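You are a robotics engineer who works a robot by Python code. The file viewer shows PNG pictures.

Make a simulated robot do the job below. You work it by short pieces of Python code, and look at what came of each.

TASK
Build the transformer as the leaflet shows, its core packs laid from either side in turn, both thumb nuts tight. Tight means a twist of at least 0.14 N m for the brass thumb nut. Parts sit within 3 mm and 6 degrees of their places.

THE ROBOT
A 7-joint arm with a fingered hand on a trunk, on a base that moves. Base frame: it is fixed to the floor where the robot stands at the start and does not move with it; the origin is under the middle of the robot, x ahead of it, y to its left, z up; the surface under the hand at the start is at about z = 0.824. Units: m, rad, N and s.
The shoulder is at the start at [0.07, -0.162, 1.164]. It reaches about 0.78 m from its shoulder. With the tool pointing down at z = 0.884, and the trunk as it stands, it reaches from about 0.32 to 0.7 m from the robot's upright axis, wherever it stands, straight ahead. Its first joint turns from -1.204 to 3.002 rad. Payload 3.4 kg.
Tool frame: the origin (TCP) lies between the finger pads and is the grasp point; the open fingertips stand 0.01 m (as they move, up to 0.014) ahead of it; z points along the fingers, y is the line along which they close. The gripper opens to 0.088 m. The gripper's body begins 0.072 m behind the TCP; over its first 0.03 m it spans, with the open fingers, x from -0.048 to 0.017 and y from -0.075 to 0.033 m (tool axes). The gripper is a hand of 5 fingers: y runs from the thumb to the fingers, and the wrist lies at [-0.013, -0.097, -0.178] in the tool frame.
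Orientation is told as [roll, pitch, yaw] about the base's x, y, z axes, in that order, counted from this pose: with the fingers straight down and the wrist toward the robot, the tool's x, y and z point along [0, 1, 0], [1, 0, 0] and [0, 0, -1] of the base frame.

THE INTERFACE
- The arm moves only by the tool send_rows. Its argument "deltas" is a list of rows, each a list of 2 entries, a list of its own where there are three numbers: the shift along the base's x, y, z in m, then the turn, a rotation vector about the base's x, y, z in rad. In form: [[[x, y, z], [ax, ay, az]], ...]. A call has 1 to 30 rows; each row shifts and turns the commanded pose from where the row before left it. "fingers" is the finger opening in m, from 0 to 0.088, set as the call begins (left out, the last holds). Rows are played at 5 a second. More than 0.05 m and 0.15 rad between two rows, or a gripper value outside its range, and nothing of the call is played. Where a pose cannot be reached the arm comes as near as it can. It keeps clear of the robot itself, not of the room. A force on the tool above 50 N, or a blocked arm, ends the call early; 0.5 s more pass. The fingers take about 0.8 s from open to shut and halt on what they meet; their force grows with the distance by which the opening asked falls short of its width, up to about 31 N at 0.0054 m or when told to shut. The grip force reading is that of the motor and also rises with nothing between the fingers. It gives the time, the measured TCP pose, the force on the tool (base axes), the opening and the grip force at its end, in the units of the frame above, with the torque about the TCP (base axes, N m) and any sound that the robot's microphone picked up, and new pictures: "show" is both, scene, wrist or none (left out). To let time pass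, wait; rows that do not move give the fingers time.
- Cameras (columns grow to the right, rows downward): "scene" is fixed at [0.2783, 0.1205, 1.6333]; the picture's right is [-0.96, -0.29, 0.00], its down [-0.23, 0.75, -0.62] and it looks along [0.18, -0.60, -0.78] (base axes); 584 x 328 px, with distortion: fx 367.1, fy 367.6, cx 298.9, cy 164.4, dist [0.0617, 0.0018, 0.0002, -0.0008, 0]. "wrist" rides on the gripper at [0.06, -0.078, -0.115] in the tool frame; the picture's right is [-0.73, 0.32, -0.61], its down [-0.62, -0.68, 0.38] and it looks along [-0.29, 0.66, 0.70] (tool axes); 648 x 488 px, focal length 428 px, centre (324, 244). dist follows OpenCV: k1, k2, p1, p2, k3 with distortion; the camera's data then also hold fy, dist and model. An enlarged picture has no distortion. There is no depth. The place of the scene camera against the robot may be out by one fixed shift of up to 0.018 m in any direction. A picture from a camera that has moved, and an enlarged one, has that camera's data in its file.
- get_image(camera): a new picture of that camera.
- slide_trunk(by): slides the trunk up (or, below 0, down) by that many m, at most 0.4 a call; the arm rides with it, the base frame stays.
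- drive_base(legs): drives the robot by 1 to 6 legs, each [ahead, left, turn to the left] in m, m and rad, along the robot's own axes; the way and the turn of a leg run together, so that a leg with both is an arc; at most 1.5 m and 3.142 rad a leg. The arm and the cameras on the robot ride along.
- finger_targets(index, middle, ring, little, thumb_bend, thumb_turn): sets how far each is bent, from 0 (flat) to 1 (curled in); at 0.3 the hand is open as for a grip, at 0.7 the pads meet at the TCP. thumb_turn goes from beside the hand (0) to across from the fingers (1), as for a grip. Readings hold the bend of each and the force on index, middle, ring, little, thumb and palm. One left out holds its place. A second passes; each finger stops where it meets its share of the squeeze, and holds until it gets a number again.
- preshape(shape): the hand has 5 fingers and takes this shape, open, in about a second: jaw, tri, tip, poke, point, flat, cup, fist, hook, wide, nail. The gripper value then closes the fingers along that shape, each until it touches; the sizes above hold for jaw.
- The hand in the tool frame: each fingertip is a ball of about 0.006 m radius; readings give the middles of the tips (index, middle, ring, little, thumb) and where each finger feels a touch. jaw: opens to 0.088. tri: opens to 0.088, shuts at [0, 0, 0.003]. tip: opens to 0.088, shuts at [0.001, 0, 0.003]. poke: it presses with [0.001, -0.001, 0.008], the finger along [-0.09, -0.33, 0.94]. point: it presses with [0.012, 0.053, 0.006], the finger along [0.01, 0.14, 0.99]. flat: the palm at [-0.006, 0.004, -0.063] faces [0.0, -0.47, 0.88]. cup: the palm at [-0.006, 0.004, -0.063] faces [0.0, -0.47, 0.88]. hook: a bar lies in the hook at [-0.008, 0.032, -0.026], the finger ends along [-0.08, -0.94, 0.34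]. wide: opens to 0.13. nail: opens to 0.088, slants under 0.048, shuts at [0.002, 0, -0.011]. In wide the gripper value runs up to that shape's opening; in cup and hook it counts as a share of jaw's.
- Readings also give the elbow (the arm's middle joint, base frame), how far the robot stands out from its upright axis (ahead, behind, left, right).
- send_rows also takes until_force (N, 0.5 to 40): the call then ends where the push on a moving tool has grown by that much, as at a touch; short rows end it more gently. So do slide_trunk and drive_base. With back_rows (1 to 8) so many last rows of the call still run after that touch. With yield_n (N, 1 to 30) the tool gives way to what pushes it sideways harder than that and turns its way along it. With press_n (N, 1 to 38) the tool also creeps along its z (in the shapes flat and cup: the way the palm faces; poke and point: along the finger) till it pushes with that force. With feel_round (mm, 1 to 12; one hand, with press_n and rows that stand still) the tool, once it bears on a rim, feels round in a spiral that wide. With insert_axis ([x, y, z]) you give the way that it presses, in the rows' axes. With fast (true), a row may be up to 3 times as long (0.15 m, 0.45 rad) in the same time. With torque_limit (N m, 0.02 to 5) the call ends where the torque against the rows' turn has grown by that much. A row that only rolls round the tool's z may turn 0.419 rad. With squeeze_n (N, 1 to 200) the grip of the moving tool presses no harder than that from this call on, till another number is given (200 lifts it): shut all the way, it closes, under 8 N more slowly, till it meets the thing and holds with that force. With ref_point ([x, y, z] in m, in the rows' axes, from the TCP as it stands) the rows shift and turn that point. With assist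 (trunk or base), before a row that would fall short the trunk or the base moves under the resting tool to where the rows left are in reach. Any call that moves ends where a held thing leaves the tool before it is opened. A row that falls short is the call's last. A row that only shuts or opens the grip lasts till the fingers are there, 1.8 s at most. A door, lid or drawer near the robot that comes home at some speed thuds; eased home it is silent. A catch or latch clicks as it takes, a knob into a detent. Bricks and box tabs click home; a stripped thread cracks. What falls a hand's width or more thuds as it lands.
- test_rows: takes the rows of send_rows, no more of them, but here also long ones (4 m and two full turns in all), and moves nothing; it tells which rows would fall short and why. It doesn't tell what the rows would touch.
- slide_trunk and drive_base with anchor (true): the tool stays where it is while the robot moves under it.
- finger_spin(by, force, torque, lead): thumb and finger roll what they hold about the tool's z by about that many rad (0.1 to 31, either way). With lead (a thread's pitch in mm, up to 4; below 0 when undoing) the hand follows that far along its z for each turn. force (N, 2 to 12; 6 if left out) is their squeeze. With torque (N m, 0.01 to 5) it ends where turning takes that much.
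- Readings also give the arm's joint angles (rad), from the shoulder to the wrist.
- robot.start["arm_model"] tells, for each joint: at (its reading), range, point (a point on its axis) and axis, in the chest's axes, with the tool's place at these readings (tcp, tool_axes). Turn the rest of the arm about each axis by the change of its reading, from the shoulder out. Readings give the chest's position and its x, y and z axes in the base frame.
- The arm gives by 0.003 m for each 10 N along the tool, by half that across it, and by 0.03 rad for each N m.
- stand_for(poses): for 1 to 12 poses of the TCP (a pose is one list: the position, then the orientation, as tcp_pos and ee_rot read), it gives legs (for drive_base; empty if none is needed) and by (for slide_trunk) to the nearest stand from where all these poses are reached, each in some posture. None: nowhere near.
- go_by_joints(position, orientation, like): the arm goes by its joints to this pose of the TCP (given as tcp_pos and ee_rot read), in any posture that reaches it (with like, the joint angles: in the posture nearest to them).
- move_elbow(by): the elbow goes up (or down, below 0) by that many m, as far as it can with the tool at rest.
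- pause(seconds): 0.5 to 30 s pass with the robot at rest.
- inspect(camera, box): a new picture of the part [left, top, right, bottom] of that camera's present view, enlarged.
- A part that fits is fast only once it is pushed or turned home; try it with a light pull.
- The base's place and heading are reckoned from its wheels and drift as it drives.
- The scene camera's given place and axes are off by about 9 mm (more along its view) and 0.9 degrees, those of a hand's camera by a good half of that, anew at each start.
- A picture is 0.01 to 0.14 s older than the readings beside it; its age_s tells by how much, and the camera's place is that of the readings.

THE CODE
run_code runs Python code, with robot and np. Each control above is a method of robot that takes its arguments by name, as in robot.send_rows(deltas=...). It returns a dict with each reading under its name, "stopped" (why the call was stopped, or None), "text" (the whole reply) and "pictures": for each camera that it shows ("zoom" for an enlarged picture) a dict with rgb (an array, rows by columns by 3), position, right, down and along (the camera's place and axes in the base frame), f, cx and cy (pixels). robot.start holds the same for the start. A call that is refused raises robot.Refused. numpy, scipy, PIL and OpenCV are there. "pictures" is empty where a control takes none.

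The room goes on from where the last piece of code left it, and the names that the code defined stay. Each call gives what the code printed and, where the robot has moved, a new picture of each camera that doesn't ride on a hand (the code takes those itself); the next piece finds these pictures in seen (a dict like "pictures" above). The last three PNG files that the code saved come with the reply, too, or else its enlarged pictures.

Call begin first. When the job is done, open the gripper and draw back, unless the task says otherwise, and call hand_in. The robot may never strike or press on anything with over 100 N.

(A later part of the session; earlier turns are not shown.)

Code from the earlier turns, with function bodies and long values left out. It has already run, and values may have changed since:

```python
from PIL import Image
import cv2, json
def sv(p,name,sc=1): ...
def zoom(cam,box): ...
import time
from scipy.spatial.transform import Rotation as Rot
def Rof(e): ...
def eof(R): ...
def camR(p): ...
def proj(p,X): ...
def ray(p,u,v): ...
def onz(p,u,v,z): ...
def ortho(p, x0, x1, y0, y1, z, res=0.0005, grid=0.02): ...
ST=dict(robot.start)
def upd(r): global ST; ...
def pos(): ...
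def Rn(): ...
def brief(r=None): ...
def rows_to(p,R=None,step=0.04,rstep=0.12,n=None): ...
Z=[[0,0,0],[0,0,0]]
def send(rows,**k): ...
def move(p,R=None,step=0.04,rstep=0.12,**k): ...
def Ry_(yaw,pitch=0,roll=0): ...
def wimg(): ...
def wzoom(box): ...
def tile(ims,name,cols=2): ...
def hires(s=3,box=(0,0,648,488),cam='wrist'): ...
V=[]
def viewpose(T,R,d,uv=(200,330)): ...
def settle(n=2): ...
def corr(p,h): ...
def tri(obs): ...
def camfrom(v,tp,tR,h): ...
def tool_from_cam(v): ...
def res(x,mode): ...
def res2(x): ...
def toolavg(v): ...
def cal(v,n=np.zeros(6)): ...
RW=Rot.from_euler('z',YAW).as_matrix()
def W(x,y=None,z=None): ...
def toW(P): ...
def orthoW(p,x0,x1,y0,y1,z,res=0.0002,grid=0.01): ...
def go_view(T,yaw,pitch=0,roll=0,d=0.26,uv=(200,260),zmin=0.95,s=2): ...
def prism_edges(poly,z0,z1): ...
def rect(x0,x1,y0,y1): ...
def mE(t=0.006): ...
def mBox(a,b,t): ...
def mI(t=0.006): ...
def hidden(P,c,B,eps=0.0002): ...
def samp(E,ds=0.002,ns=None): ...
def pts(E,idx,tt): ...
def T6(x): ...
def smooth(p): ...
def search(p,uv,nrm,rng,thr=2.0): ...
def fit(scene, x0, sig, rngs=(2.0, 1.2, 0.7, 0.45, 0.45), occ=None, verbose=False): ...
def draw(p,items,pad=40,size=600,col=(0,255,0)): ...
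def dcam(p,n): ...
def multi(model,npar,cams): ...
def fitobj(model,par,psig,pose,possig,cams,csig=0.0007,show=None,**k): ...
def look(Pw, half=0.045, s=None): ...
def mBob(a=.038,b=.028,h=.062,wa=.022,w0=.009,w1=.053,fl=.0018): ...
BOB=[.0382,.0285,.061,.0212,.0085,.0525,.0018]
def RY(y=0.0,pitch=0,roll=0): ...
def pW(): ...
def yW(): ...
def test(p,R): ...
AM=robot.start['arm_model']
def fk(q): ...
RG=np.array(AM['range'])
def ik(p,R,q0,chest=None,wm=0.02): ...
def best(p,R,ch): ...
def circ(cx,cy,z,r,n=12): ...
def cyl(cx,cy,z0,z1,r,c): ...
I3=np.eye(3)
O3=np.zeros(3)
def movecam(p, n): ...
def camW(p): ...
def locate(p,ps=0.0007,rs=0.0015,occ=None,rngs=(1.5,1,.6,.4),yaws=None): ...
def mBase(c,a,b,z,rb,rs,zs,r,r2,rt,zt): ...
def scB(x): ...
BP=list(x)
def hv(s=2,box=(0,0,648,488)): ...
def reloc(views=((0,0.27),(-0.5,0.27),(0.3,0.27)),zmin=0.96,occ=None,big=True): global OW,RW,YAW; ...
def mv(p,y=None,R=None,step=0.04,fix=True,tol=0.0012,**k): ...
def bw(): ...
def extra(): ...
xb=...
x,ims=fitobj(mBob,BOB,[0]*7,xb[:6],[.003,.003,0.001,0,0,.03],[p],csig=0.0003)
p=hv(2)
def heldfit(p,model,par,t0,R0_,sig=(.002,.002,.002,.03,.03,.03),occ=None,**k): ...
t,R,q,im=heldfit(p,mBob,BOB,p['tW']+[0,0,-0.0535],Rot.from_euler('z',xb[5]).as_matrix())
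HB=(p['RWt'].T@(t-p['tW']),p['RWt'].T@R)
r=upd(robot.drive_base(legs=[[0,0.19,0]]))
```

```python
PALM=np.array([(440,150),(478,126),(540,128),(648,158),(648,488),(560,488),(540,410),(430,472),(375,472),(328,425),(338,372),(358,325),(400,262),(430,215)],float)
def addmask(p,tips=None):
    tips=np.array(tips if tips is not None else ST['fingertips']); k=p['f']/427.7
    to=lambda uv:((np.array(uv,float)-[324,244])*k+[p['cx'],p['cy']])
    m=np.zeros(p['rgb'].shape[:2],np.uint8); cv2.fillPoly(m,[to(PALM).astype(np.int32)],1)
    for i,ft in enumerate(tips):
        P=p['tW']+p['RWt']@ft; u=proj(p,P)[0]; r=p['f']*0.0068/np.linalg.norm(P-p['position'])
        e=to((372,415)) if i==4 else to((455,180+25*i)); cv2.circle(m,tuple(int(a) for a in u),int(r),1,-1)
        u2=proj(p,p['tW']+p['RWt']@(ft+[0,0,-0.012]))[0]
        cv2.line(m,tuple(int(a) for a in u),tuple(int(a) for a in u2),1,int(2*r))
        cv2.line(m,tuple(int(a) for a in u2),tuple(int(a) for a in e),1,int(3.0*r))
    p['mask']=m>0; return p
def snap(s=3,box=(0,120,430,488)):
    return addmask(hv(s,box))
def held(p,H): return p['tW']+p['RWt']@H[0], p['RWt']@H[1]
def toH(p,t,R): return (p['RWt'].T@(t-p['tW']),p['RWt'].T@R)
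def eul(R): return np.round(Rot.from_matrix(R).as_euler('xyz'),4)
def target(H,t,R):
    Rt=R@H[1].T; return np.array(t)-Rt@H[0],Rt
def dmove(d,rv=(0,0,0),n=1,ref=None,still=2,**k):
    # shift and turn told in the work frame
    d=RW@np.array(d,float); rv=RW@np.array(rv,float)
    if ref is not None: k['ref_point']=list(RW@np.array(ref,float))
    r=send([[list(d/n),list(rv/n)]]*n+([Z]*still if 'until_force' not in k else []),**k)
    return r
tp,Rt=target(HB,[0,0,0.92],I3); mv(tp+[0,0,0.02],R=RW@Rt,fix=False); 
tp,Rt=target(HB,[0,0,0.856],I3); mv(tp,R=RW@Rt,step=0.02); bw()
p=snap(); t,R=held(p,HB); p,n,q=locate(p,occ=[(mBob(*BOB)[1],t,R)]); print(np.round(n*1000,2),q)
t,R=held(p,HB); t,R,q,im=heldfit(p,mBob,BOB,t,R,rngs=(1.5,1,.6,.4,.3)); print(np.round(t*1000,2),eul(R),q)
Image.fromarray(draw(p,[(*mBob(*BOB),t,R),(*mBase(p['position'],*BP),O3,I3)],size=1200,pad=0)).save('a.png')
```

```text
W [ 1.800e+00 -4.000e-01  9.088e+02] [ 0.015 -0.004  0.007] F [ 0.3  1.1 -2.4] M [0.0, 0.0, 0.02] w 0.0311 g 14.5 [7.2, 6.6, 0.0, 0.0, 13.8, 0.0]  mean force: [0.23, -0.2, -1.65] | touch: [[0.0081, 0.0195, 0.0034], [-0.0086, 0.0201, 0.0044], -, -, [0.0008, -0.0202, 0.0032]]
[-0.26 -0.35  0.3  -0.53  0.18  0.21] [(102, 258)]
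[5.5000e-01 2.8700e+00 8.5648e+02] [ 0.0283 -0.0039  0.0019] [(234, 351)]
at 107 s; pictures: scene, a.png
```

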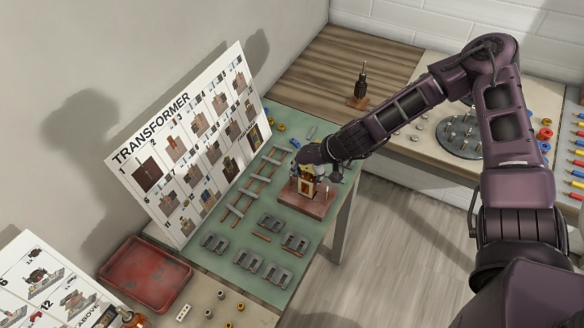

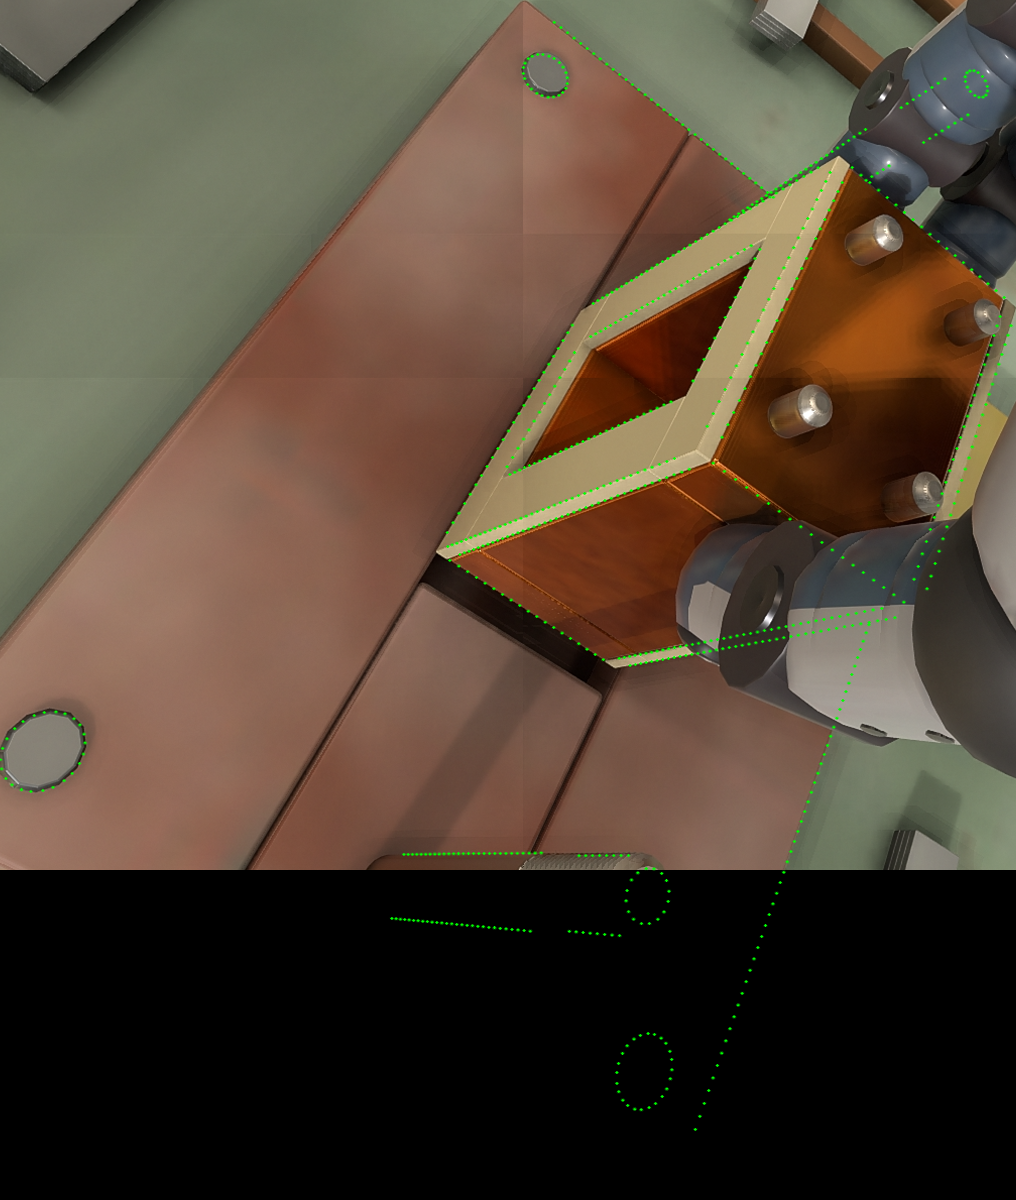

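```python
np.set_printoptions(suppress=True,linewidth=160)
Hn=(HB[0],RY(0).T@RW@I3)
t,R=held(p,Hn); t,R,q,im=heldfit(p,mBob,BOB,t+[0,0.001,0],R,sig=(.002,.002,.001,.005,.005,.01),rngs=(1.5,1,.6,.4,.3)); print(np.round(t*1000,2),eul(R),q)
HB=toH(p,t,R)
def correct(p,t,R,tt,Rt=I3,n=1,**k):
    # move so that the held thing, now at (t,R) in picture p, comes to (tt,Rt)
    rv=Rot.from_matrix(Rt@R.T).as_rotvec(); return dmove(np.array(tt)-t,rv,n=n,ref=t-p['tW'],**k)
correct(p,t,R,[0,0,0.851],n=2); bw()
def obs_bob():
    global HB
    p=snap(); t,R=held(p,HB); p,n,q=locate(p,occ=[(mBob(*BOB)[1],t,R)]); print(np.round(n*1000,2),q)
    t,R=held(p,HB); t,R,q,im=heldfit(p,mBob,BOB,t,R,sig=(.001,.001,.001,.005,.005,.01),rngs=(1,.6,.4,.3)); print(np.round(t*1000,2),eul(R),q); HB=toH(p,t,R)
    return p,t,R
p,t,R=obs_bob()
a=look([-0.019,0,0.85],0.016); b=zoom('scene',[288,170,338,198])
Image.fromarray(draw(p,[(*mBob(*BOB),t,R)],size=900,pad=60)).save('a.png'); tile([a,b],'b.png')
```

```text
[  0.52   2.88 856.62] [ 0.0276 -0.0044  0.002 ] [(234, 351)]
W [  3.2  -1.5 903.6] [-0.01   0.002 -0.002] F [-0.5  0.4 -1.5] M [0.02, -0.01, 0.0] w 0.0311 g 14.7 [7.2, 6.5, 0.0, 0.0, 13.8, 0.0]  mean force: [-0.08, 0.17, -2.17] | touch: [[0.008, 0.0194, 0.0032], [-0.0076, 0.019, 0.0045], -, -, [0.0004, -0.02, 0.0027]]
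[ 0.14 -0.76  0.52 -0.59  0.15  0.02] [(109, 261)]
[  1.26  -0.06 851.24] [ 0.0045  0.0014 -0.0063] [(236, 351)]
at 108 s; pictures: scene, a.png, b.png
```

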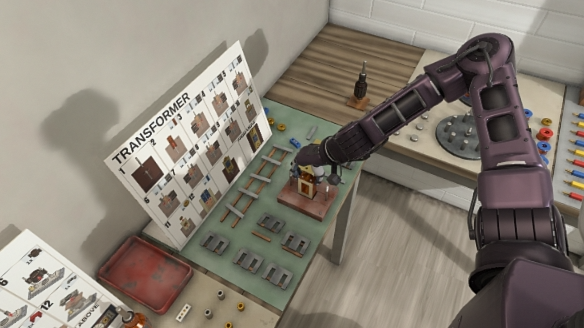

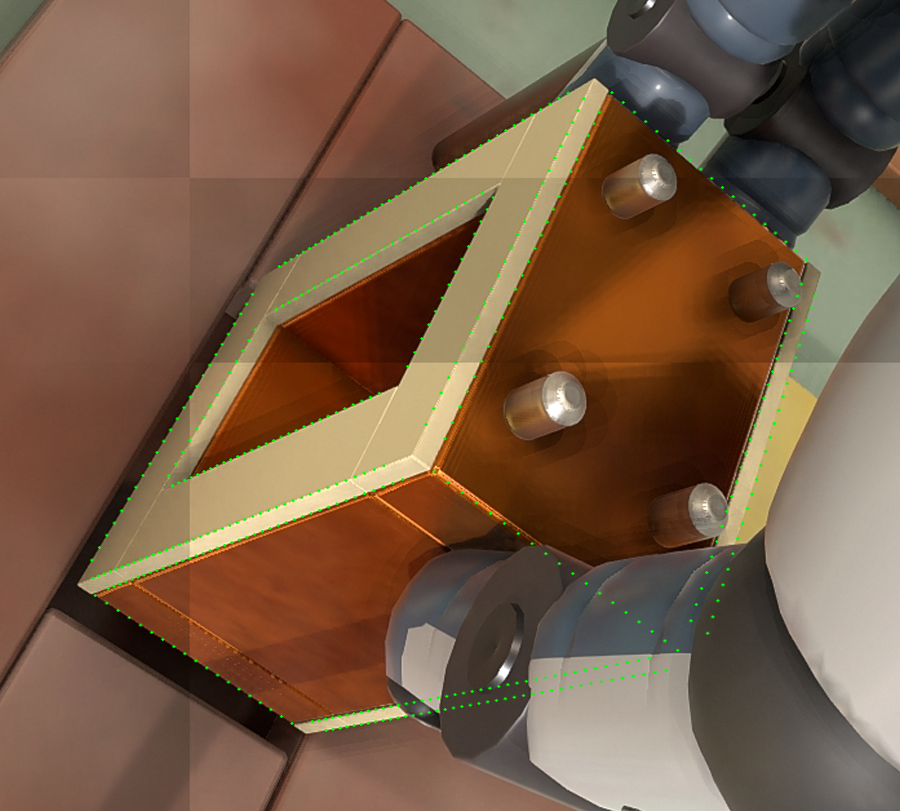

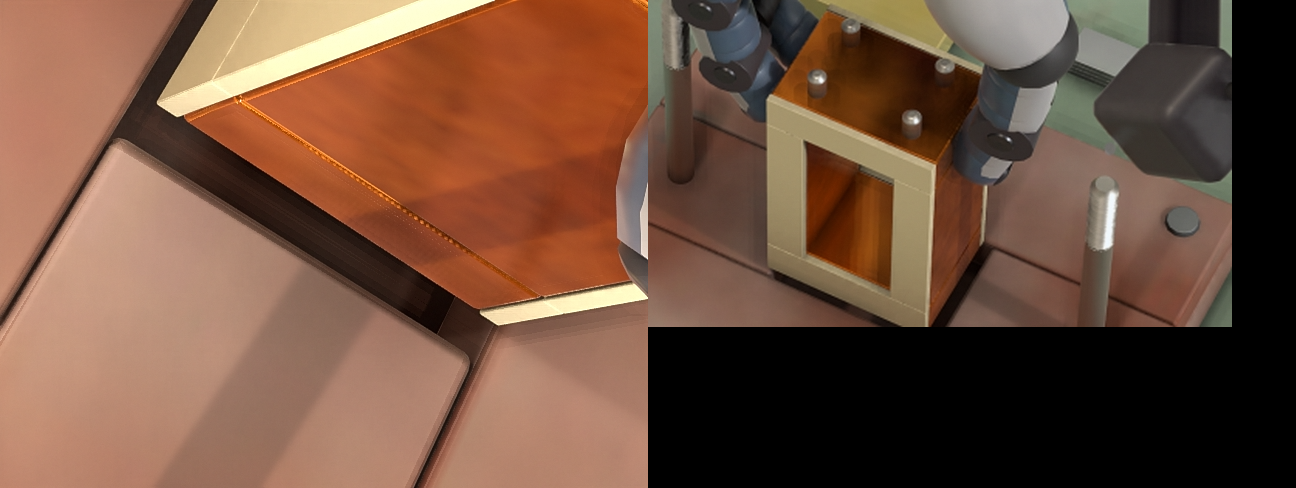

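```python
correct(p,t,R,[0,0,0.8505]); bw()
p,t,R=obs_bob()
if np.hypot(t[0],t[1])>0.0004:
    correct(p,t,R,[0,0,0.8505]); p,t,R=obs_bob()
dmove([0,0,-0.012],n=8,until_force=3); bw(); settle(3); bw()
p,t,R=obs_bob()
Image.fromarray(draw(p,[(*mBob(*BOB),t,R)],size=700,pad=60)).save('a.png')
```

```text
W [  0.4  -1.8 903.1] [-0.009  0.003  0.007] F [ 0.1  0.1 -2.6] M [0.01, -0.02, 0.01] w 0.0312 g 15.0 [7.4, 7.3, 0.1, 0.0, 14.5, 0.0]  mean force: [-0.12, -0.15, -2.04] | touch: [[0.0081, 0.0187, 0.0034], [-0.0075, 0.0177, 0.0039], -, -, [0.001, -0.0202, 0.0032]]
[ 0.68  0.27 -0.53  0.42 -0.32  0.95] [(110, 263)]
[ -0.24  -0.45 850.06] [-0.0019 -0.002  -0.0029] [(235, 351)]
[-0.2   0.47 -0.78  0.47  0.05  1.09] [(112, 262)]
[ -0.68   0.08 850.07] [-0.0013 -0.0033 -0.0033] [(234, 351)]
W [  1.4  -3.  903.5] [-0.009  0.003  0.007] F [ 1.6  0.5 -0.1] M [0.02, 0.03, 0.01] w 0.0315 g 15.5 [7.6, 7.3, 0.0, 0.0, 14.5, 0.0] stopped in row 4: the force on the tool changed by as much as was asked; the commanded pose now lies on the row's line, as far along as the tool got touch: [[0.0077, 0.0191, 0.003], [-0.0073, 0.0183, 0.0033], -, -, [0.0011, -0.0195, 0.0034]] | stopped in row 4: the force on the tool changed by as much as was asked; the commanded pose now lies on the row's line, as far along as the tool got
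W [  1.3  -3.  903.5] [-0.009  0.003  0.007] F [-0.2 -0.1  0.2] M [0.0, 0.01, -0.01] w 0.0315 g 15.3 [7.5, 7.2, 0.0, 0.0, 14.5, 0.0]  mean force: [0.04, 0.28, -0.59] | touch: [[0.0079, 0.0188, 0.0027], [-0.0068, 0.0183, 0.0031], -, -, [0.0005, -0.02, 0.0032]]
[-0.2   0.51 -0.75  0.14 -0.    1.25] [(107, 262)]
[ -0.75  -0.04 849.92] [-0.001  -0.0009 -0.0046] [(234, 351)]
at 111 s; pictures: scene, a.png
```

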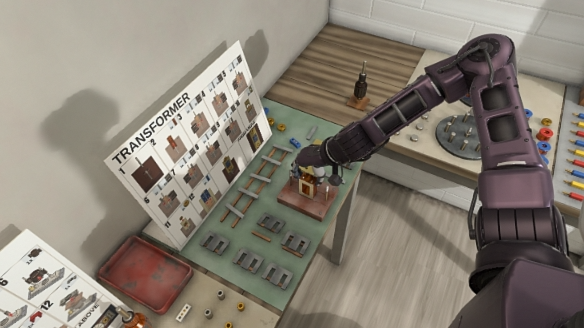

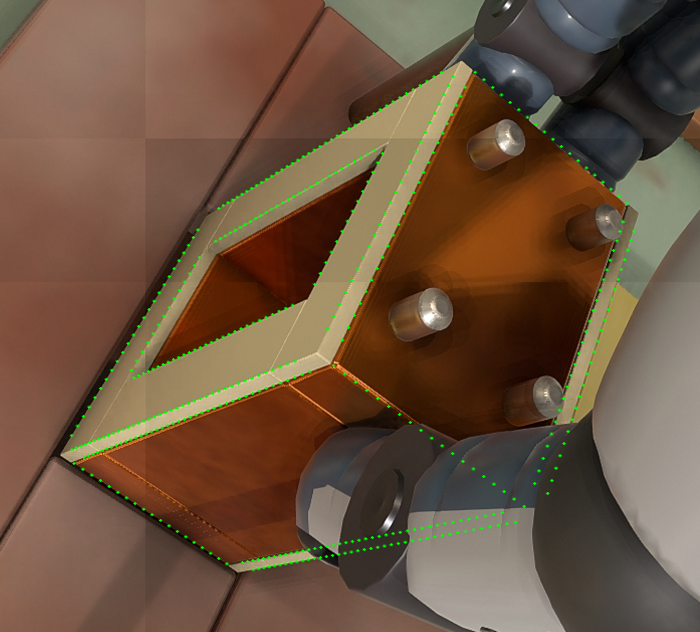

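```python
a=look([-0.019,0,0.85],0.016); c=look([0.005,0.014,0.85],0.02); b=zoom('scene',[293,180,323,198])
tile([a,c,b],'a.png')
```

```text
at 111 s; pictures: a.png
```

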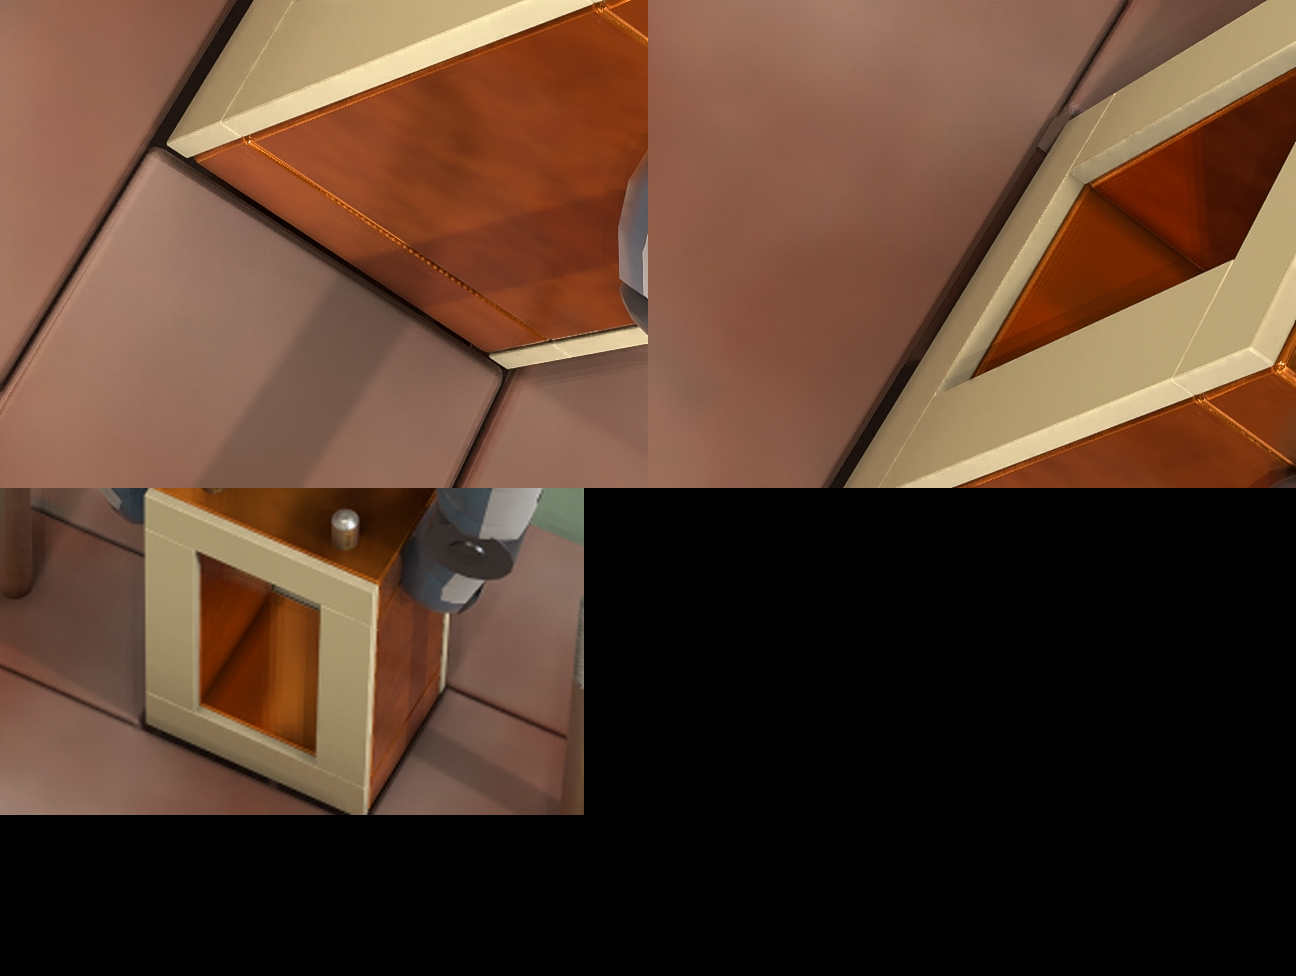

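```python
dmove([0.0003,0.0006,0.001]); 
dmove([0,0,-0.012],n=8,until_force=3); bw(); settle(3); bw()
a=look([-0.019,0,0.85],0.016); c=look([0.005,0.014,0.85],0.02)
tile([a,c],'a.png')
```

```text
W [  0.5  -0.6 892.4] [-0.009  0.003  0.007] F [ 0.   0.5 -1.5] M [-0.02, 0.0, 0.0] w 0.0316 g 14.6 [7.5, 7.3, 0.0, 0.0, 14.9, 0.0] stopped in row 8: the force on the tool changed by as much as was asked; the commanded pose now lies on the row's line, as far along as the tool got touch: [[0.0074, 0.0178, 0.0029], [-0.0071, 0.0177, 0.0034], -, -, [0.0002, -0.0195, 0.0038]] | stopped in row 8: the force on the tool changed by as much as was asked; the commanded pose now lies on the row's line, as far along as the tool got
W [  0.5  -0.7 892.4] [-0.011  0.003  0.007] F [-0.6  0.1 -1.8] M [0.0, 0.0, 0.0] w 0.0316 g 15.0 [7.5, 7.3, 0.1, 0.0, 14.8, 0.1]  mean force: [0.27, 0.52, -1.22] | touch: [[0.007, 0.0185, 0.0032], [-0.0069, 0.0185, 0.0029], -, -, [0.0001, -0.0196, 0.0032]]
at 115 s; pictures: scene, a.png
```

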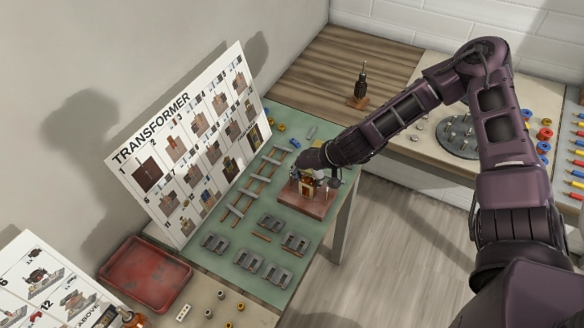

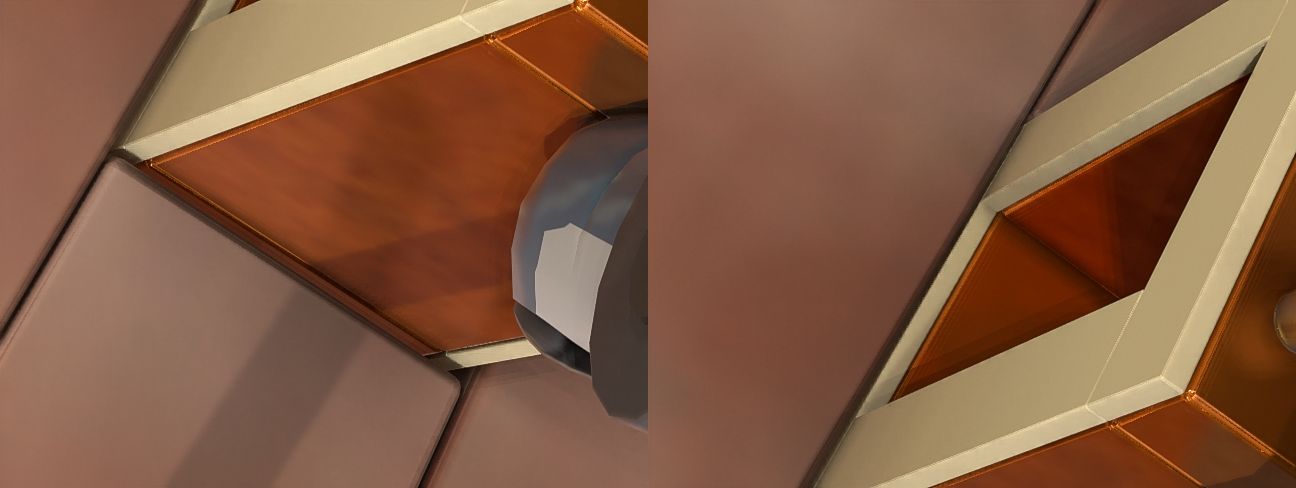

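```python
dmove([0,0,-0.003],n=4,until_force=4); settle(3); bw()
send([Z]*5,fingers=0.046); bw()
dmove([0,0,0.05],n=4); bw()
mv([-0.02,-0.03,0.96],0,fix=False)
def obs_static(p,model,par,pose,sig,occ=None,**k):
    E,B=model(*par)
    x,q=fit(lambda x:[(p,E,B,*T6(x))],pose,sig,occ=occ,**k); return x,q,draw(p,[(E,B,*T6(x))],size=484)
p=snap(2,(0,0,648,488)); p,n,q=locate(p,occ=[(mBob(*BOB)[1],np.array([0,0,.84]),I3)]); print(np.round(n*1000,2),q)
x,q,im=obs_static(p,mBob,BOB,[0,0,.840,0,0,0],[.001,.001,.001,.003,.003,.02],rngs=(1.5,1,.6,.4)); print(np.round(x*1000,2),q)
tile([cv2.resize(p['rgb'],(644,484)),im],'a.png')
```

```text
W [  0.   -0.3 892.3] [-0.011  0.003  0.007] F [ 1.  -1.  -1.2] M [0.02, 0.02, 0.01] w 0.0316 g 14.7 [7.8, 7.5, 0.0, 0.0, 14.9, 0.0]  mean force: [0.52, -0.28, -0.85] | touch: [[0.007, 0.0176, 0.0028], [-0.007, 0.0174, 0.0022], -, -, [-0.0001, -0.0197, 0.0032]]
W [ -0.1  -0.2 892.6] [-0.011  0.003  0.007] F [0.2 0.4 0.5] M [0.0, 0.04, 0.04] w 0.0461 g 0.0 [0.0, 0.0, 0.0, 0.1, 0.1, 0.0]  mean force: [0.35, -0.2, -0.3]
W [  0.6  -1.1 944. ] [-0.009  0.003  0.007] F [-0.3 -0.1  0.8] M [0.0, 0.02, -0.01] w 0.0461 g 0.1 [0.0, 0.0, 0.0, 0.0, 0.1, 0.1]  mean force: [0.73, 0.36, 0.13]
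[ 1.2   0.07  0.27 -1.11 -1.14 -0.06] [(293, 408)]
[ -0.54   0.2  840.25  -1.52  -1.76  11.18] [(291, 351)]
at 121 s; pictures: scene, a.png
```

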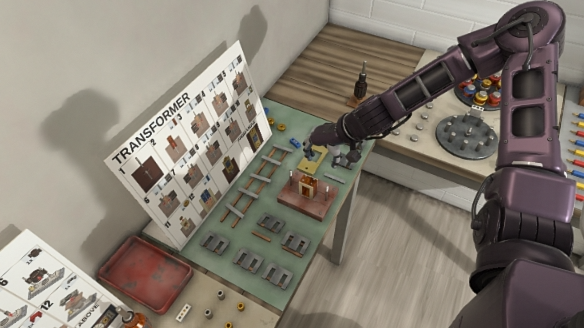

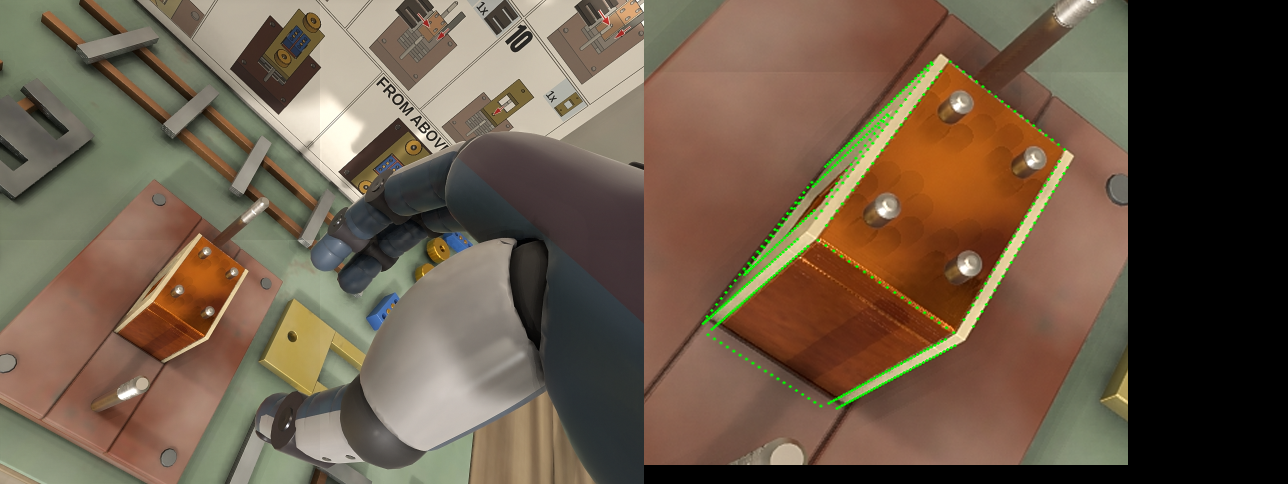

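```python
mv([-0.02,0.05,1.02],0,fix=False); upd(robot.preshape(shape='tip')); send([Z]*5,fingers=0.066); print(ST['fingertips'],ST['bend'])
def szoom(P,half=0.06):
    s=robot.start['pictures']['scene']; u,v=proj(s,P)[0]; h=max(27.4,367*half/((P-s['position'])@s['along'])); w=h*584/328
    u=np.clip(u,w,584-w); v=np.clip(v,h,328-h); return zoom('scene',[u-w,v-h,u+w,v+h])
ims=[]
for R in (RY(0),RY(0,0,0.6),RY(0,0,-0.6),RY(1.3,-0.5,0)):
    print(test(W(-0.02,0.05,1.02),R)); mv([-0.02,0.05,1.02],R=R,fix=False); z=szoom(pos()+Rn()@[0,0,-0.035],0.065); im=np.asarray(z['rgb']).astype(np.uint8).copy()
    for ft in ST['fingertips']:
        u=proj(z,pos()+Rn()@ft)[0]; cv2.circle(im,(int(u[0]),int(u[1])),3,(0,255,0),1)
    ims.append(im); print(ST['joint angles'])
tile(ims,'a.png')
ch=np.array(ST['chest position'])
for nm,P in dict(E1=(-.036,.219),E2=(.041,.219),E3=(.134,.219),E4=(.045,.141),E5=(-.035,.141),E6=(-.038,-.15),E7=(-.038,-.23),B=(0,0.03)).items():
    print(nm,[round(float(best(W(*P,.84),R,ch)[2]),2) for R in (RY(1.57),RY(-1.57),RY(0),RY(0,0,-0.6),RY(0,0,0.25))])
```

```text
[[0.0, 0.0391, 0.0033], [-0.0069, -0.002, -0.0399], [-0.021, -0.0066, -0.0458], [-0.0312, -0.007, -0.051], [0.0, -0.0405, 0.0026]] [0.4, 0.93, 0.95, 0.96, 0.41, 0.99]
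every row is in reach
[-0.148, 2.126, -0.038, 2.339, -2.028, 0.773, -1.752]
every row is in reach
[0.328, 1.946, -0.632, 2.18, -1.304, 0.304, -2.438]
every row is in reach
[-0.572, 2.478, 0.307, 2.403, -2.119, 1.281, -1.571]
every row is in reach
[-0.398, 2.208, -0.401, 1.782, -2.529, -1.016, -2.33]
E1 [-1.0, 0.05, 0.12, 0.0, 0.09]
E2 [-1.0, 0.04, 0.27, 0.03, 0.25]
E3 [-1.0, -1.0, 0.44, 0.15, 0.49]
E4 [-1.0, 0.04, 0.29, 0.03, 0.35]
E5 [0.07, 0.01, 0.13, -1.0, 0.19]
E6 [-1.0, 0.21, 0.63, -1.0, 0.63]
E7 [-1.0, 0.28, 0.65, 0.0, 0.38]
B [0.04, 0.0, 0.3, -1.0, 0.5]
at 135 s; pictures: scene, a.png
```

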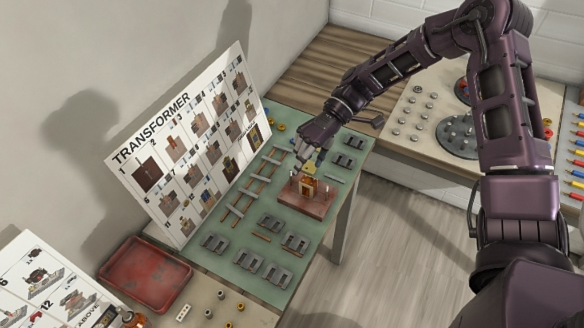

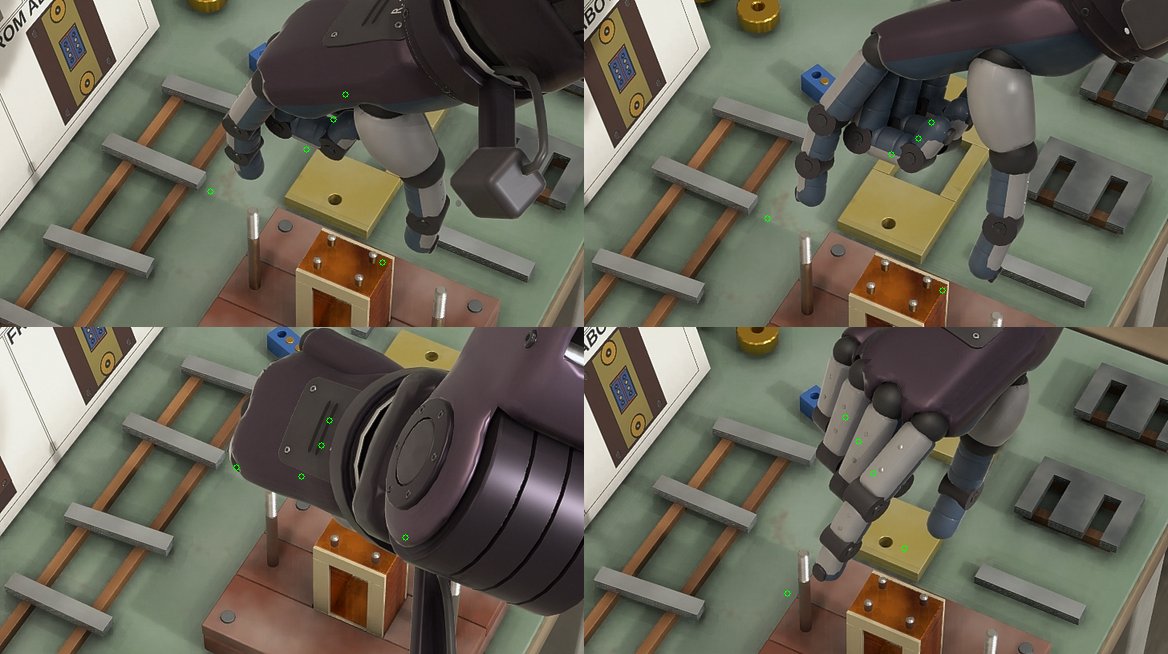

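```python
AX=np.array(AM['axis']); AX/=np.linalg.norm(AX,axis=1)[:,None]; PT=np.array(AM['point']); AT=np.array(AM['at']); TC=np.array(AM['tcp']); TA=Rot.from_matrix(np.array(AM['tool_axes']).T).as_matrix()
KK=np.array([[[0,-a[2],a[1]],[a[2],0,-a[0]],[-a[1],a[0],0]] for a in AX]); KK2=KK@KK
def fkb(Q):
    N=len(Q); R=np.tile(I3,(N,1,1)); t=np.zeros((N,3)); ax=[];pt=[]
    for i in range(7):
        ax.append(R@AX[i]); pt.append(R@PT[i]+t); th=(Q[:,i]-AT[i])[:,None,None]
        Ri=I3+np.sin(th)*KK[i]+(1-np.cos(th))*KK2[i]; t=t+(R@(PT[i]-Ri@PT[i])[...,None])[...,0]; R=R@Ri
    p=R@TC+t; ax=np.stack(ax,2); pt=np.stack(pt,2)
    J=np.concatenate([np.cross(ax,p[:,:,None]-pt,axis=1),0.3*ax],1); return p,R@TA,J,pt
rs_=np.random.RandomState(0); SEED=np.c_[rs_.uniform(-1,2,60),rs_.uniform(.5,2.5,60),rs_.uniform(-2,1,60),rs_.uniform(1,2.4,60),rs_.uniform(-2.8,0,60),rs_.uniform(-1.2,1.2,60),rs_.uniform(-2.8,.5,60)]
def ikb(p,R,ch,hd=0.0,Q=None):
    Rh=Rot.from_euler('z',hd).as_matrix(); p=Rh.T@(p-ch); R=Rh.T@R; Q=(SEED if Q is None else Q).copy()
    for it in range(70):
        a,b,J,pt=fkb(Q); e=np.c_[p-a,0.3*Rot.from_matrix(R@b.transpose(0,2,1)).as_rotvec()]
        Jp=J.transpose(0,2,1)@np.linalg.inv(J@J.transpose(0,2,1)+1e-4*np.eye(6))
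        g=np.exp(-(Q-RG[:,0])/0.15)-np.exp(-(RG[:,1]-Q)/0.15); g*=0.15 if it<60 else 0
        dq=(Jp@e[...,None])[...,0]+g-(Jp@(J@g[...,None]))[...,0]; dq/=np.maximum(1,np.abs(dq).max(1)/0.4)[:,None]; Q=np.clip(Q+dq,RG[:,0]-.2,RG[:,1]+.2)
    m=np.minimum(Q-RG[:,0],RG[:,1]-Q).min(1); m[(np.linalg.norm(e,axis=1)>0.002)|(pt[:,1,3]>-0.12)]=-1; i=m.argmax(); return Q[i],m[i]
K={'L.6':((0,.03,.86),RY(0,0,-.6)),'L.4':((0,.03,.86),RY(0,0,-.4)),'R':((0,-.03,.86),RY(0,0,0)),'E1':((-.036,.219,.84),RY(0)),'E2L':((.041,.219,.84),RY(0,0,-.5)),'E2+':((.041,.219,.84),RY(1.57)),'E2-':((.041,.219,.84),RY(-1.57)),'E6+':((-.038,-.15,.84),RY(1.57)),'E6-':((-.038,-.15,.84),RY(-1.57)),'IL':((.14,.0,.84),RY(0,0,-.5))}
print(list(K)); t0=time.time()
for sh in [(0,-0.025),(-0.08,-0.025),(0,0.08),(-0.08,0.08),(0,0.18)]:
    for dz in (-0.15,-0.07,0.0,0.08):
        ch=np.array([sh[0],sh[1],1.163+dz]); print(sh,dz,[round(float(ikb(W(p_),R,ch)[1]),2) for p_,R in K.values()])
print(time.time()-t0, ikb(W(0,.03,.86),RY(0,0,-.6),np.array([0,-.025,1.163])))
```

```text
['L.6', 'L.4', 'R', 'E1', 'E2L', 'E2+', 'E2-', 'E6+', 'E6-', 'IL']
(0, -0.025) -0.15 [0.17, 0.21, 0.4, 0.11, 0.12, 0.37, -0.03, -0.01, 0.39, 0.23]
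(0, -0.025) -0.07 [0.15, 0.24, 0.41, 0.15, 0.11, 0.5, 0.01, 0.1, 0.36, 0.3]
(0, -0.025) 0.0 [0.01, 0.1, 0.49, 0.14, 0.09, 0.62, 0.04, 0.05, 0.36, 0.38]
(0, -0.025) 0.08 [0.21, 0.14, 0.66, 0.06, 0.1, 0.7, 0.06, 0.07, 0.38, 0.42]
(-0.08, -0.025) -0.15 [0.17, 0.28, 0.6, 0.31, 0.16, 0.29, -0.14, -1.0, 0.39, 0.37]
(-0.08, -0.025) -0.07 [0.11, 0.2, 0.55, 0.31, 0.17, 0.38, -0.08, -0.2, 0.39, 0.46]
(-0.08, -0.025) 0.0 [0.1, 0.24, 0.61, 0.32, 0.18, 0.44, -0.05, -1.0, 0.38, 0.5]
(-0.08, -0.025) 0.08 [0.27, 0.22, 0.8, 0.19, 0.23, 0.41, -1.0, -1.0, 0.39, 0.58]
(0, 0.08) -0.15 [0.36, 0.42, 0.69, 0.14, 0.09, 0.24, -0.05, -1.0, 0.58, 0.4]
(0, 0.08) -0.07 [0.32, 0.42, 0.77, 0.18, 0.09, 0.35, 0.01, -1.0, 0.61, 0.52]
(0, 0.08) 0.0 [0.14, 0.34, 0.85, 0.18, 0.1, 0.47, 0.05, -1.0, 0.58, 0.47]
(0, 0.08) 0.08 [0.32, 0.48, 1.01, 0.35, 0.21, 0.51, 0.1, -1.0, 0.61, 0.73]
(-0.08, 0.08) -0.15 [0.37, 0.47, 0.64, 0.34, 0.18, 0.12, -0.09, -1.0, 0.58, 0.45]
(-0.08, 0.08) -0.07 [0.23, 0.35, 0.58, 0.41, 0.2, 0.2, -0.03, -1.0, 0.6, 0.54]
(-0.08, 0.08) 0.0 [0.26, 0.37, 0.79, 0.34, 0.24, 0.21, 0.02, -1.0, 0.66, 0.5]
(-0.08, 0.08) 0.08 [0.39, 0.53, 0.92, 0.4, 0.33, -1.0, 0.07, -1.0, 0.69, -1.0]
(0, 0.18) -0.15 [0.52, 0.53, 0.6, 0.31, 0.29, 0.19, 0.0, -1.0, 0.56, 0.57]
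(0, 0.18) -0.07 [0.5, 0.58, 0.79, 0.35, 0.16, 0.16, 0.01, -1.0, 0.65, 0.65]
(0, 0.18) 0.0 [0.48, 0.66, 0.88, 0.45, 0.23, 0.23, 0.06, -1.0, 0.67, 0.71]
(0, 0.18) 0.08 [0.58, 0.81, 0.86, 0.64, 0.32, 0.24, 0.14, -1.0, -1.0, -1.0]
19.008424997329712 (array([-1.14400225,  2.48635442,  0.27354702,  2.15922406, -2.54930661,  1.25908037, -1.269215  ]), np.float64(0.007917751090344316))
at 135 s; pictures: none, as the robot has not moved
```

```python
for sh,dz in [((0,0.1),0.08),((0.03,0.16),0.08),((0.03,0.16),0.15),((0.04,0.08),0.1)]:
    ch=np.array([sh[0],sh[1],1.163+dz])
    print(sh,dz,'E2',[(l,round(float(ikb(W(.041,.219,.84),RY(1.57,0,l),ch)[1]),2),round(float(ikb(W(.041,.219,.84),RY(-1.57,0,l),ch)[1]),2)) for l in(-.3,0,.2,.4)])
    print('   ',[round(float(ikb(W(p_),R,ch)[1]),2) for p_,R in [((0,.02,.86),RY(0,0,-.7)),((.041,.219,.84),RY(0,0,-.6)),((.14,.125,.84),RY(-.15,0,-.7)),((.14,-.108,.84),RY(0)),((-.038,-.23,.84),RY(0)),((-.038,-.15,.84),RY(0)),((0,-.03,.86),RY(0,0,.2))]])
# leaflet plane: corners in two views
print(tri([(camW(cal(V[0])),(1262,158)),(camW(cal(V[8])),(542*2,(529-484)*2))]))
```

```text
(0, 0.1) 0.08 E2 [(-0.3, 0.71, -0.01), (0, 0.45, 0.1), (0.2, 0.16, 0.12), (0.4, -1.0, 0.09)]
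    [0.4, 0.25, 0.44, -1.0, -1.0, 0.84, 0.92]
(0.03, 0.16) 0.08 E2 [(-0.3, 0.73, 0.04), (0, 0.46, 0.12), (0.2, 0.09, 0.12), (0.4, -1.0, 0.09)]
    [0.43, 0.3, 0.51, -1.0, -1.0, -1.0, 0.85]
(0.03, 0.16) 0.15 E2 [(-0.3, 0.75, 0.3), (0, 0.36, 0.19), (0.2, -1.0, 0.2), (0.4, -1.0, 0.26)]
    [0.63, 0.44, 0.6, -1.0, -1.0, -1.0, 0.55]
(0.04, 0.08) 0.1 E2 [(-0.3, 0.86, 0.03), (0, 0.56, 0.1), (0.2, 0.37, 0.1), (0.4, 0.06, 0.07)]
    [0.41, 0.24, 0.4, -1.0, -1.0, 1.03, 0.88]
[ 0.26198375 -0.14541373  1.12066174]
at 135 s; pictures: none, as the robot has not moved
```

```python
mv([-0.03,0.0,1.0],0,fix=False)
r=upd(robot.drive_base(legs=[[0.025,0.165,0]])); print(r['stopped'],r['robot x, y, heading'])
r=upd(robot.slide_trunk(by=0.13,anchor=True)); bw(); print(ST['joint angles'],ST['chest position'])
OCC=[(np.array([(-.0191,.0191,-.0143,.0143,0.84,0.906)]),O3,I3)]
tile(reloc(views=((0,0.28),(-0.4,0.28),(0.25,0.28)),zmin=0.97,occ=OCC),'a.png',3); bw(); print(ST['joint angles'])
```

```text
None [0.0208, 0.1412, 0.009]
W [ -38.1  166.9 1000.1] [0.    0.001 0.003] F [ 0.5 -0.6  0.6] M [0.0, -0.01, -0.02] w 0.0633 g 0.1 [0.0, 0.1, 0.0, 0.1, 0.0, 0.1]  
[-0.03, 1.614, -0.473, 2.222, -2.543, 0.838, -1.855] [0.024, 0.134, 1.2927]
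[-0.1   0.21  1.38] [(271, 407), (264, 348), (280, 403)]
[0.01 0.01 0.2 ] [(276, 407), (252, 348), (273, 403)]
[[-0.1 -0.  -0.7  0.1 -1.3  0.1]
 [-0.3 -0.6 -0.5 -0.9  0.3 -0.3]
 [ 0.4  0.6 -0.3 -0.  -0.8  0.1]] [ 0.4217073  -0.37836734  0.        ] -0.18593527336117574
W [-24.4 -30.6 987.4] [-0.002  0.     0.243] F [0.2 0.7 0.2] M [0.01, 0.0, -0.02] w 0.0633 g 0.1 [0.0, 0.0, 0.1, 0.0, 0.0, 0.0]  mean force: [0.01, -0.41, -0.08]
[-0.522, 1.974, -0.614, 1.478, -2.402, -0.368, -1.99]
at 149 s; pictures: scene, a.png
```

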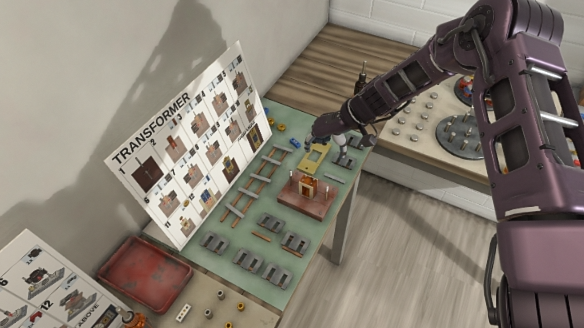

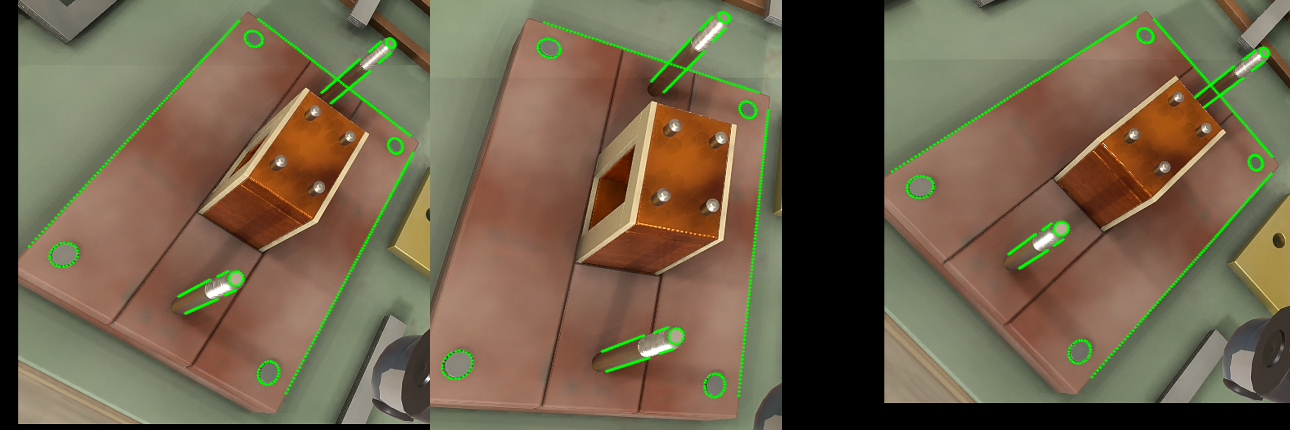

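```python
def Rz(a): return Rot.from_euler('z',a).as_matrix()
def safe_mv(p,R,**k):
    s=test(W(p),R)
    if 'every row' not in s: print('UNREACH',np.round(p,3),s); raise RuntimeError('unreachable')
    return mv(p,R=R,**k)
safe_mv([0.0,0.15,0.97],RY(0.6),fix=False)
send([Z]*3,fingers=0.052)
safe_mv([0.041,0.219,0.93],RY(np.pi/2),fix=False); safe_mv([0.041,0.219,0.865],RY(np.pi/2)); bw(); print(ST['joint angles'])
p=snap(2,(0,0,648,488))
x,q,im=obs_static(p,mE,[.006],[.041,.219,.8376,0,0,0],[.003,.003,.0007,0,0,.03],rngs=(2.5,1.5,1,.6,.4)); print(np.round(x*1000,2),q)
print(robot.test_rows(deltas=[[[0,0,0],[0,0,-np.pi/4]]]*4+[[[0,0,-0.026],[0,0,0]]])['text'])
tile([cv2.resize(p['rgb'],(644,484)),im],'a.png')
```

```text
UNREACH [0.041 0.219 0.93 ] would fall short: row 1 (row 1: joint 1 at its end (1 is at the shoulder); short by 0.039 m and 0.419 rad; another posture of the arm reaches the last pose; with assist the robot looks for a place from which the rows are in reach)
Traceback (most recent call last):
  File "code44", line 9, in <module>
    safe_mv([0.041,0.219,0.93],RY(np.pi/2),fix=False); safe_mv([0.041,0.219,0.865],RY(np.pi/2)); bw(); print(ST['joint angles'])
    ~~~~~~~^^^^^^^^^^^^^^^^^^^^^^^^^^^^^^^^^^^^^^^^^^
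  File "code44", line 5, in safe_mv
    if 'every row' not in s: print('UNREACH',np.round(p,3),s); raise RuntimeError('unreachable')
                                                               ^^^^^^^^^^^^^^^^^^^^^^^^^^^^^^^^^
RuntimeError: unreachable
at 152 s; pictures: scene
```

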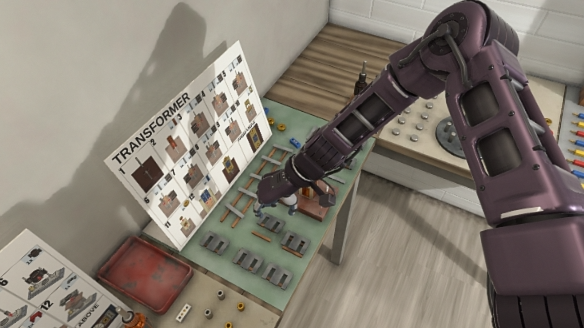

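```python
print(ST['joint angles'],ST['elbow'])
def CH(): return np.array(ST['chest position'])
def HD(): return np.arctan2(ST['chest axes'][0][1],ST['chest axes'][0][0])
for y in (1.57,1.0,0.5,0,-0.5,-1.0,-1.57):
    q,m=ikb(W(.041,.219,.84),RY(y),CH(),HD()); print(y,np.round(q,2),round(m,2),np.round(fkb(q[None])[3][0,:,3]+CH(),2))
for y in (1.57,1.3,1.0,-1.0,-1.57,-2.0): print(y,test(W(.041,.219,.84),RY(y)))
```

```text
[-0.803, 1.991, -0.066, 1.824, -2.487, -0.03, -2.131] [0.2098, -0.3045, 1.358]
1.57 [ 1.18  0.81 -2.1   0.84 -0.31  0.91  1.11] 0.47 [ 0.3  -0.23  1.19]
1.0 [ 0.8   1.03 -1.41  1.23 -1.07  0.52  2.02] 0.89 [ 0.23 -0.28  1.17]
0.5 [ 0.8   1.09 -1.49  1.48  0.91 -0.32  0.45] 1.04 [ 0.22 -0.29  1.18]
0 [ 0.95  1.06 -1.72  1.61  0.3  -0.68  1.54] 0.74 [ 0.24 -0.28  1.19]
-0.5 [ 0.99  0.95 -1.75  1.62  0.38 -1.08  1.95] 0.34 [ 0.26 -0.26  1.18]
-1.0 [ 1.34  0.71 -2.27  1.51 -2.34  1.17 -0.64] 0.24 [ 0.33 -0.21  1.22]
-1.57 [ 1.36  0.55 -2.32  1.24 -1.86  1.26 -0.43] 0.16 [ 0.36 -0.17  1.22]
1.57 would fall short: row 1 (row 1: joint 1 at its end (1 is at the shoulder); short by 0.106 m and 0.663 rad; another posture of the arm reaches the last pose; with assist the robot looks for a place from which the rows are in reach)
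1.3 would fall short: row 1 (row 1: joint 1 at its end (1 is at the shoulder); short by 0.103 m and 0.471 rad; another posture of the arm reaches the last pose; with assist the robot looks for a place from which the rows are in reach)
1.0 would fall short: row 1 (row 1: joint 1 at its end (1 is at the shoulder); short by 0.103 m and 0.279 rad; another posture of the arm reaches the last pose; with assist the robot looks for a place from which the rows are in reach)
-1.0 would fall short: row 1, 2 (row 1: joint 1, 5 at its end (1 is at the shoulder); short by 0.037 m and 0.367 rad; another posture of the arm reaches the last pose; with assist the robot looks for a place from which the rows are in reach)
-1.57 would fall short: row 1, 2 (row 1: joint 1, 5 at its end (1 is at the shoulder); short by 0.038 m and 0.524 rad; another posture of the arm reaches the last pose; with assist the robot looks for a place from which the rows are in reach)
-2.0 would fall short: row 1, 2 (row 1: joint 1, 5 at its end (1 is at the shoulder); short by 0.038 m and 0.628 rad; another posture of the arm reaches the last pose; with assist the robot looks for a place from which the rows are in reach)
at 152 s; pictures: scene
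```

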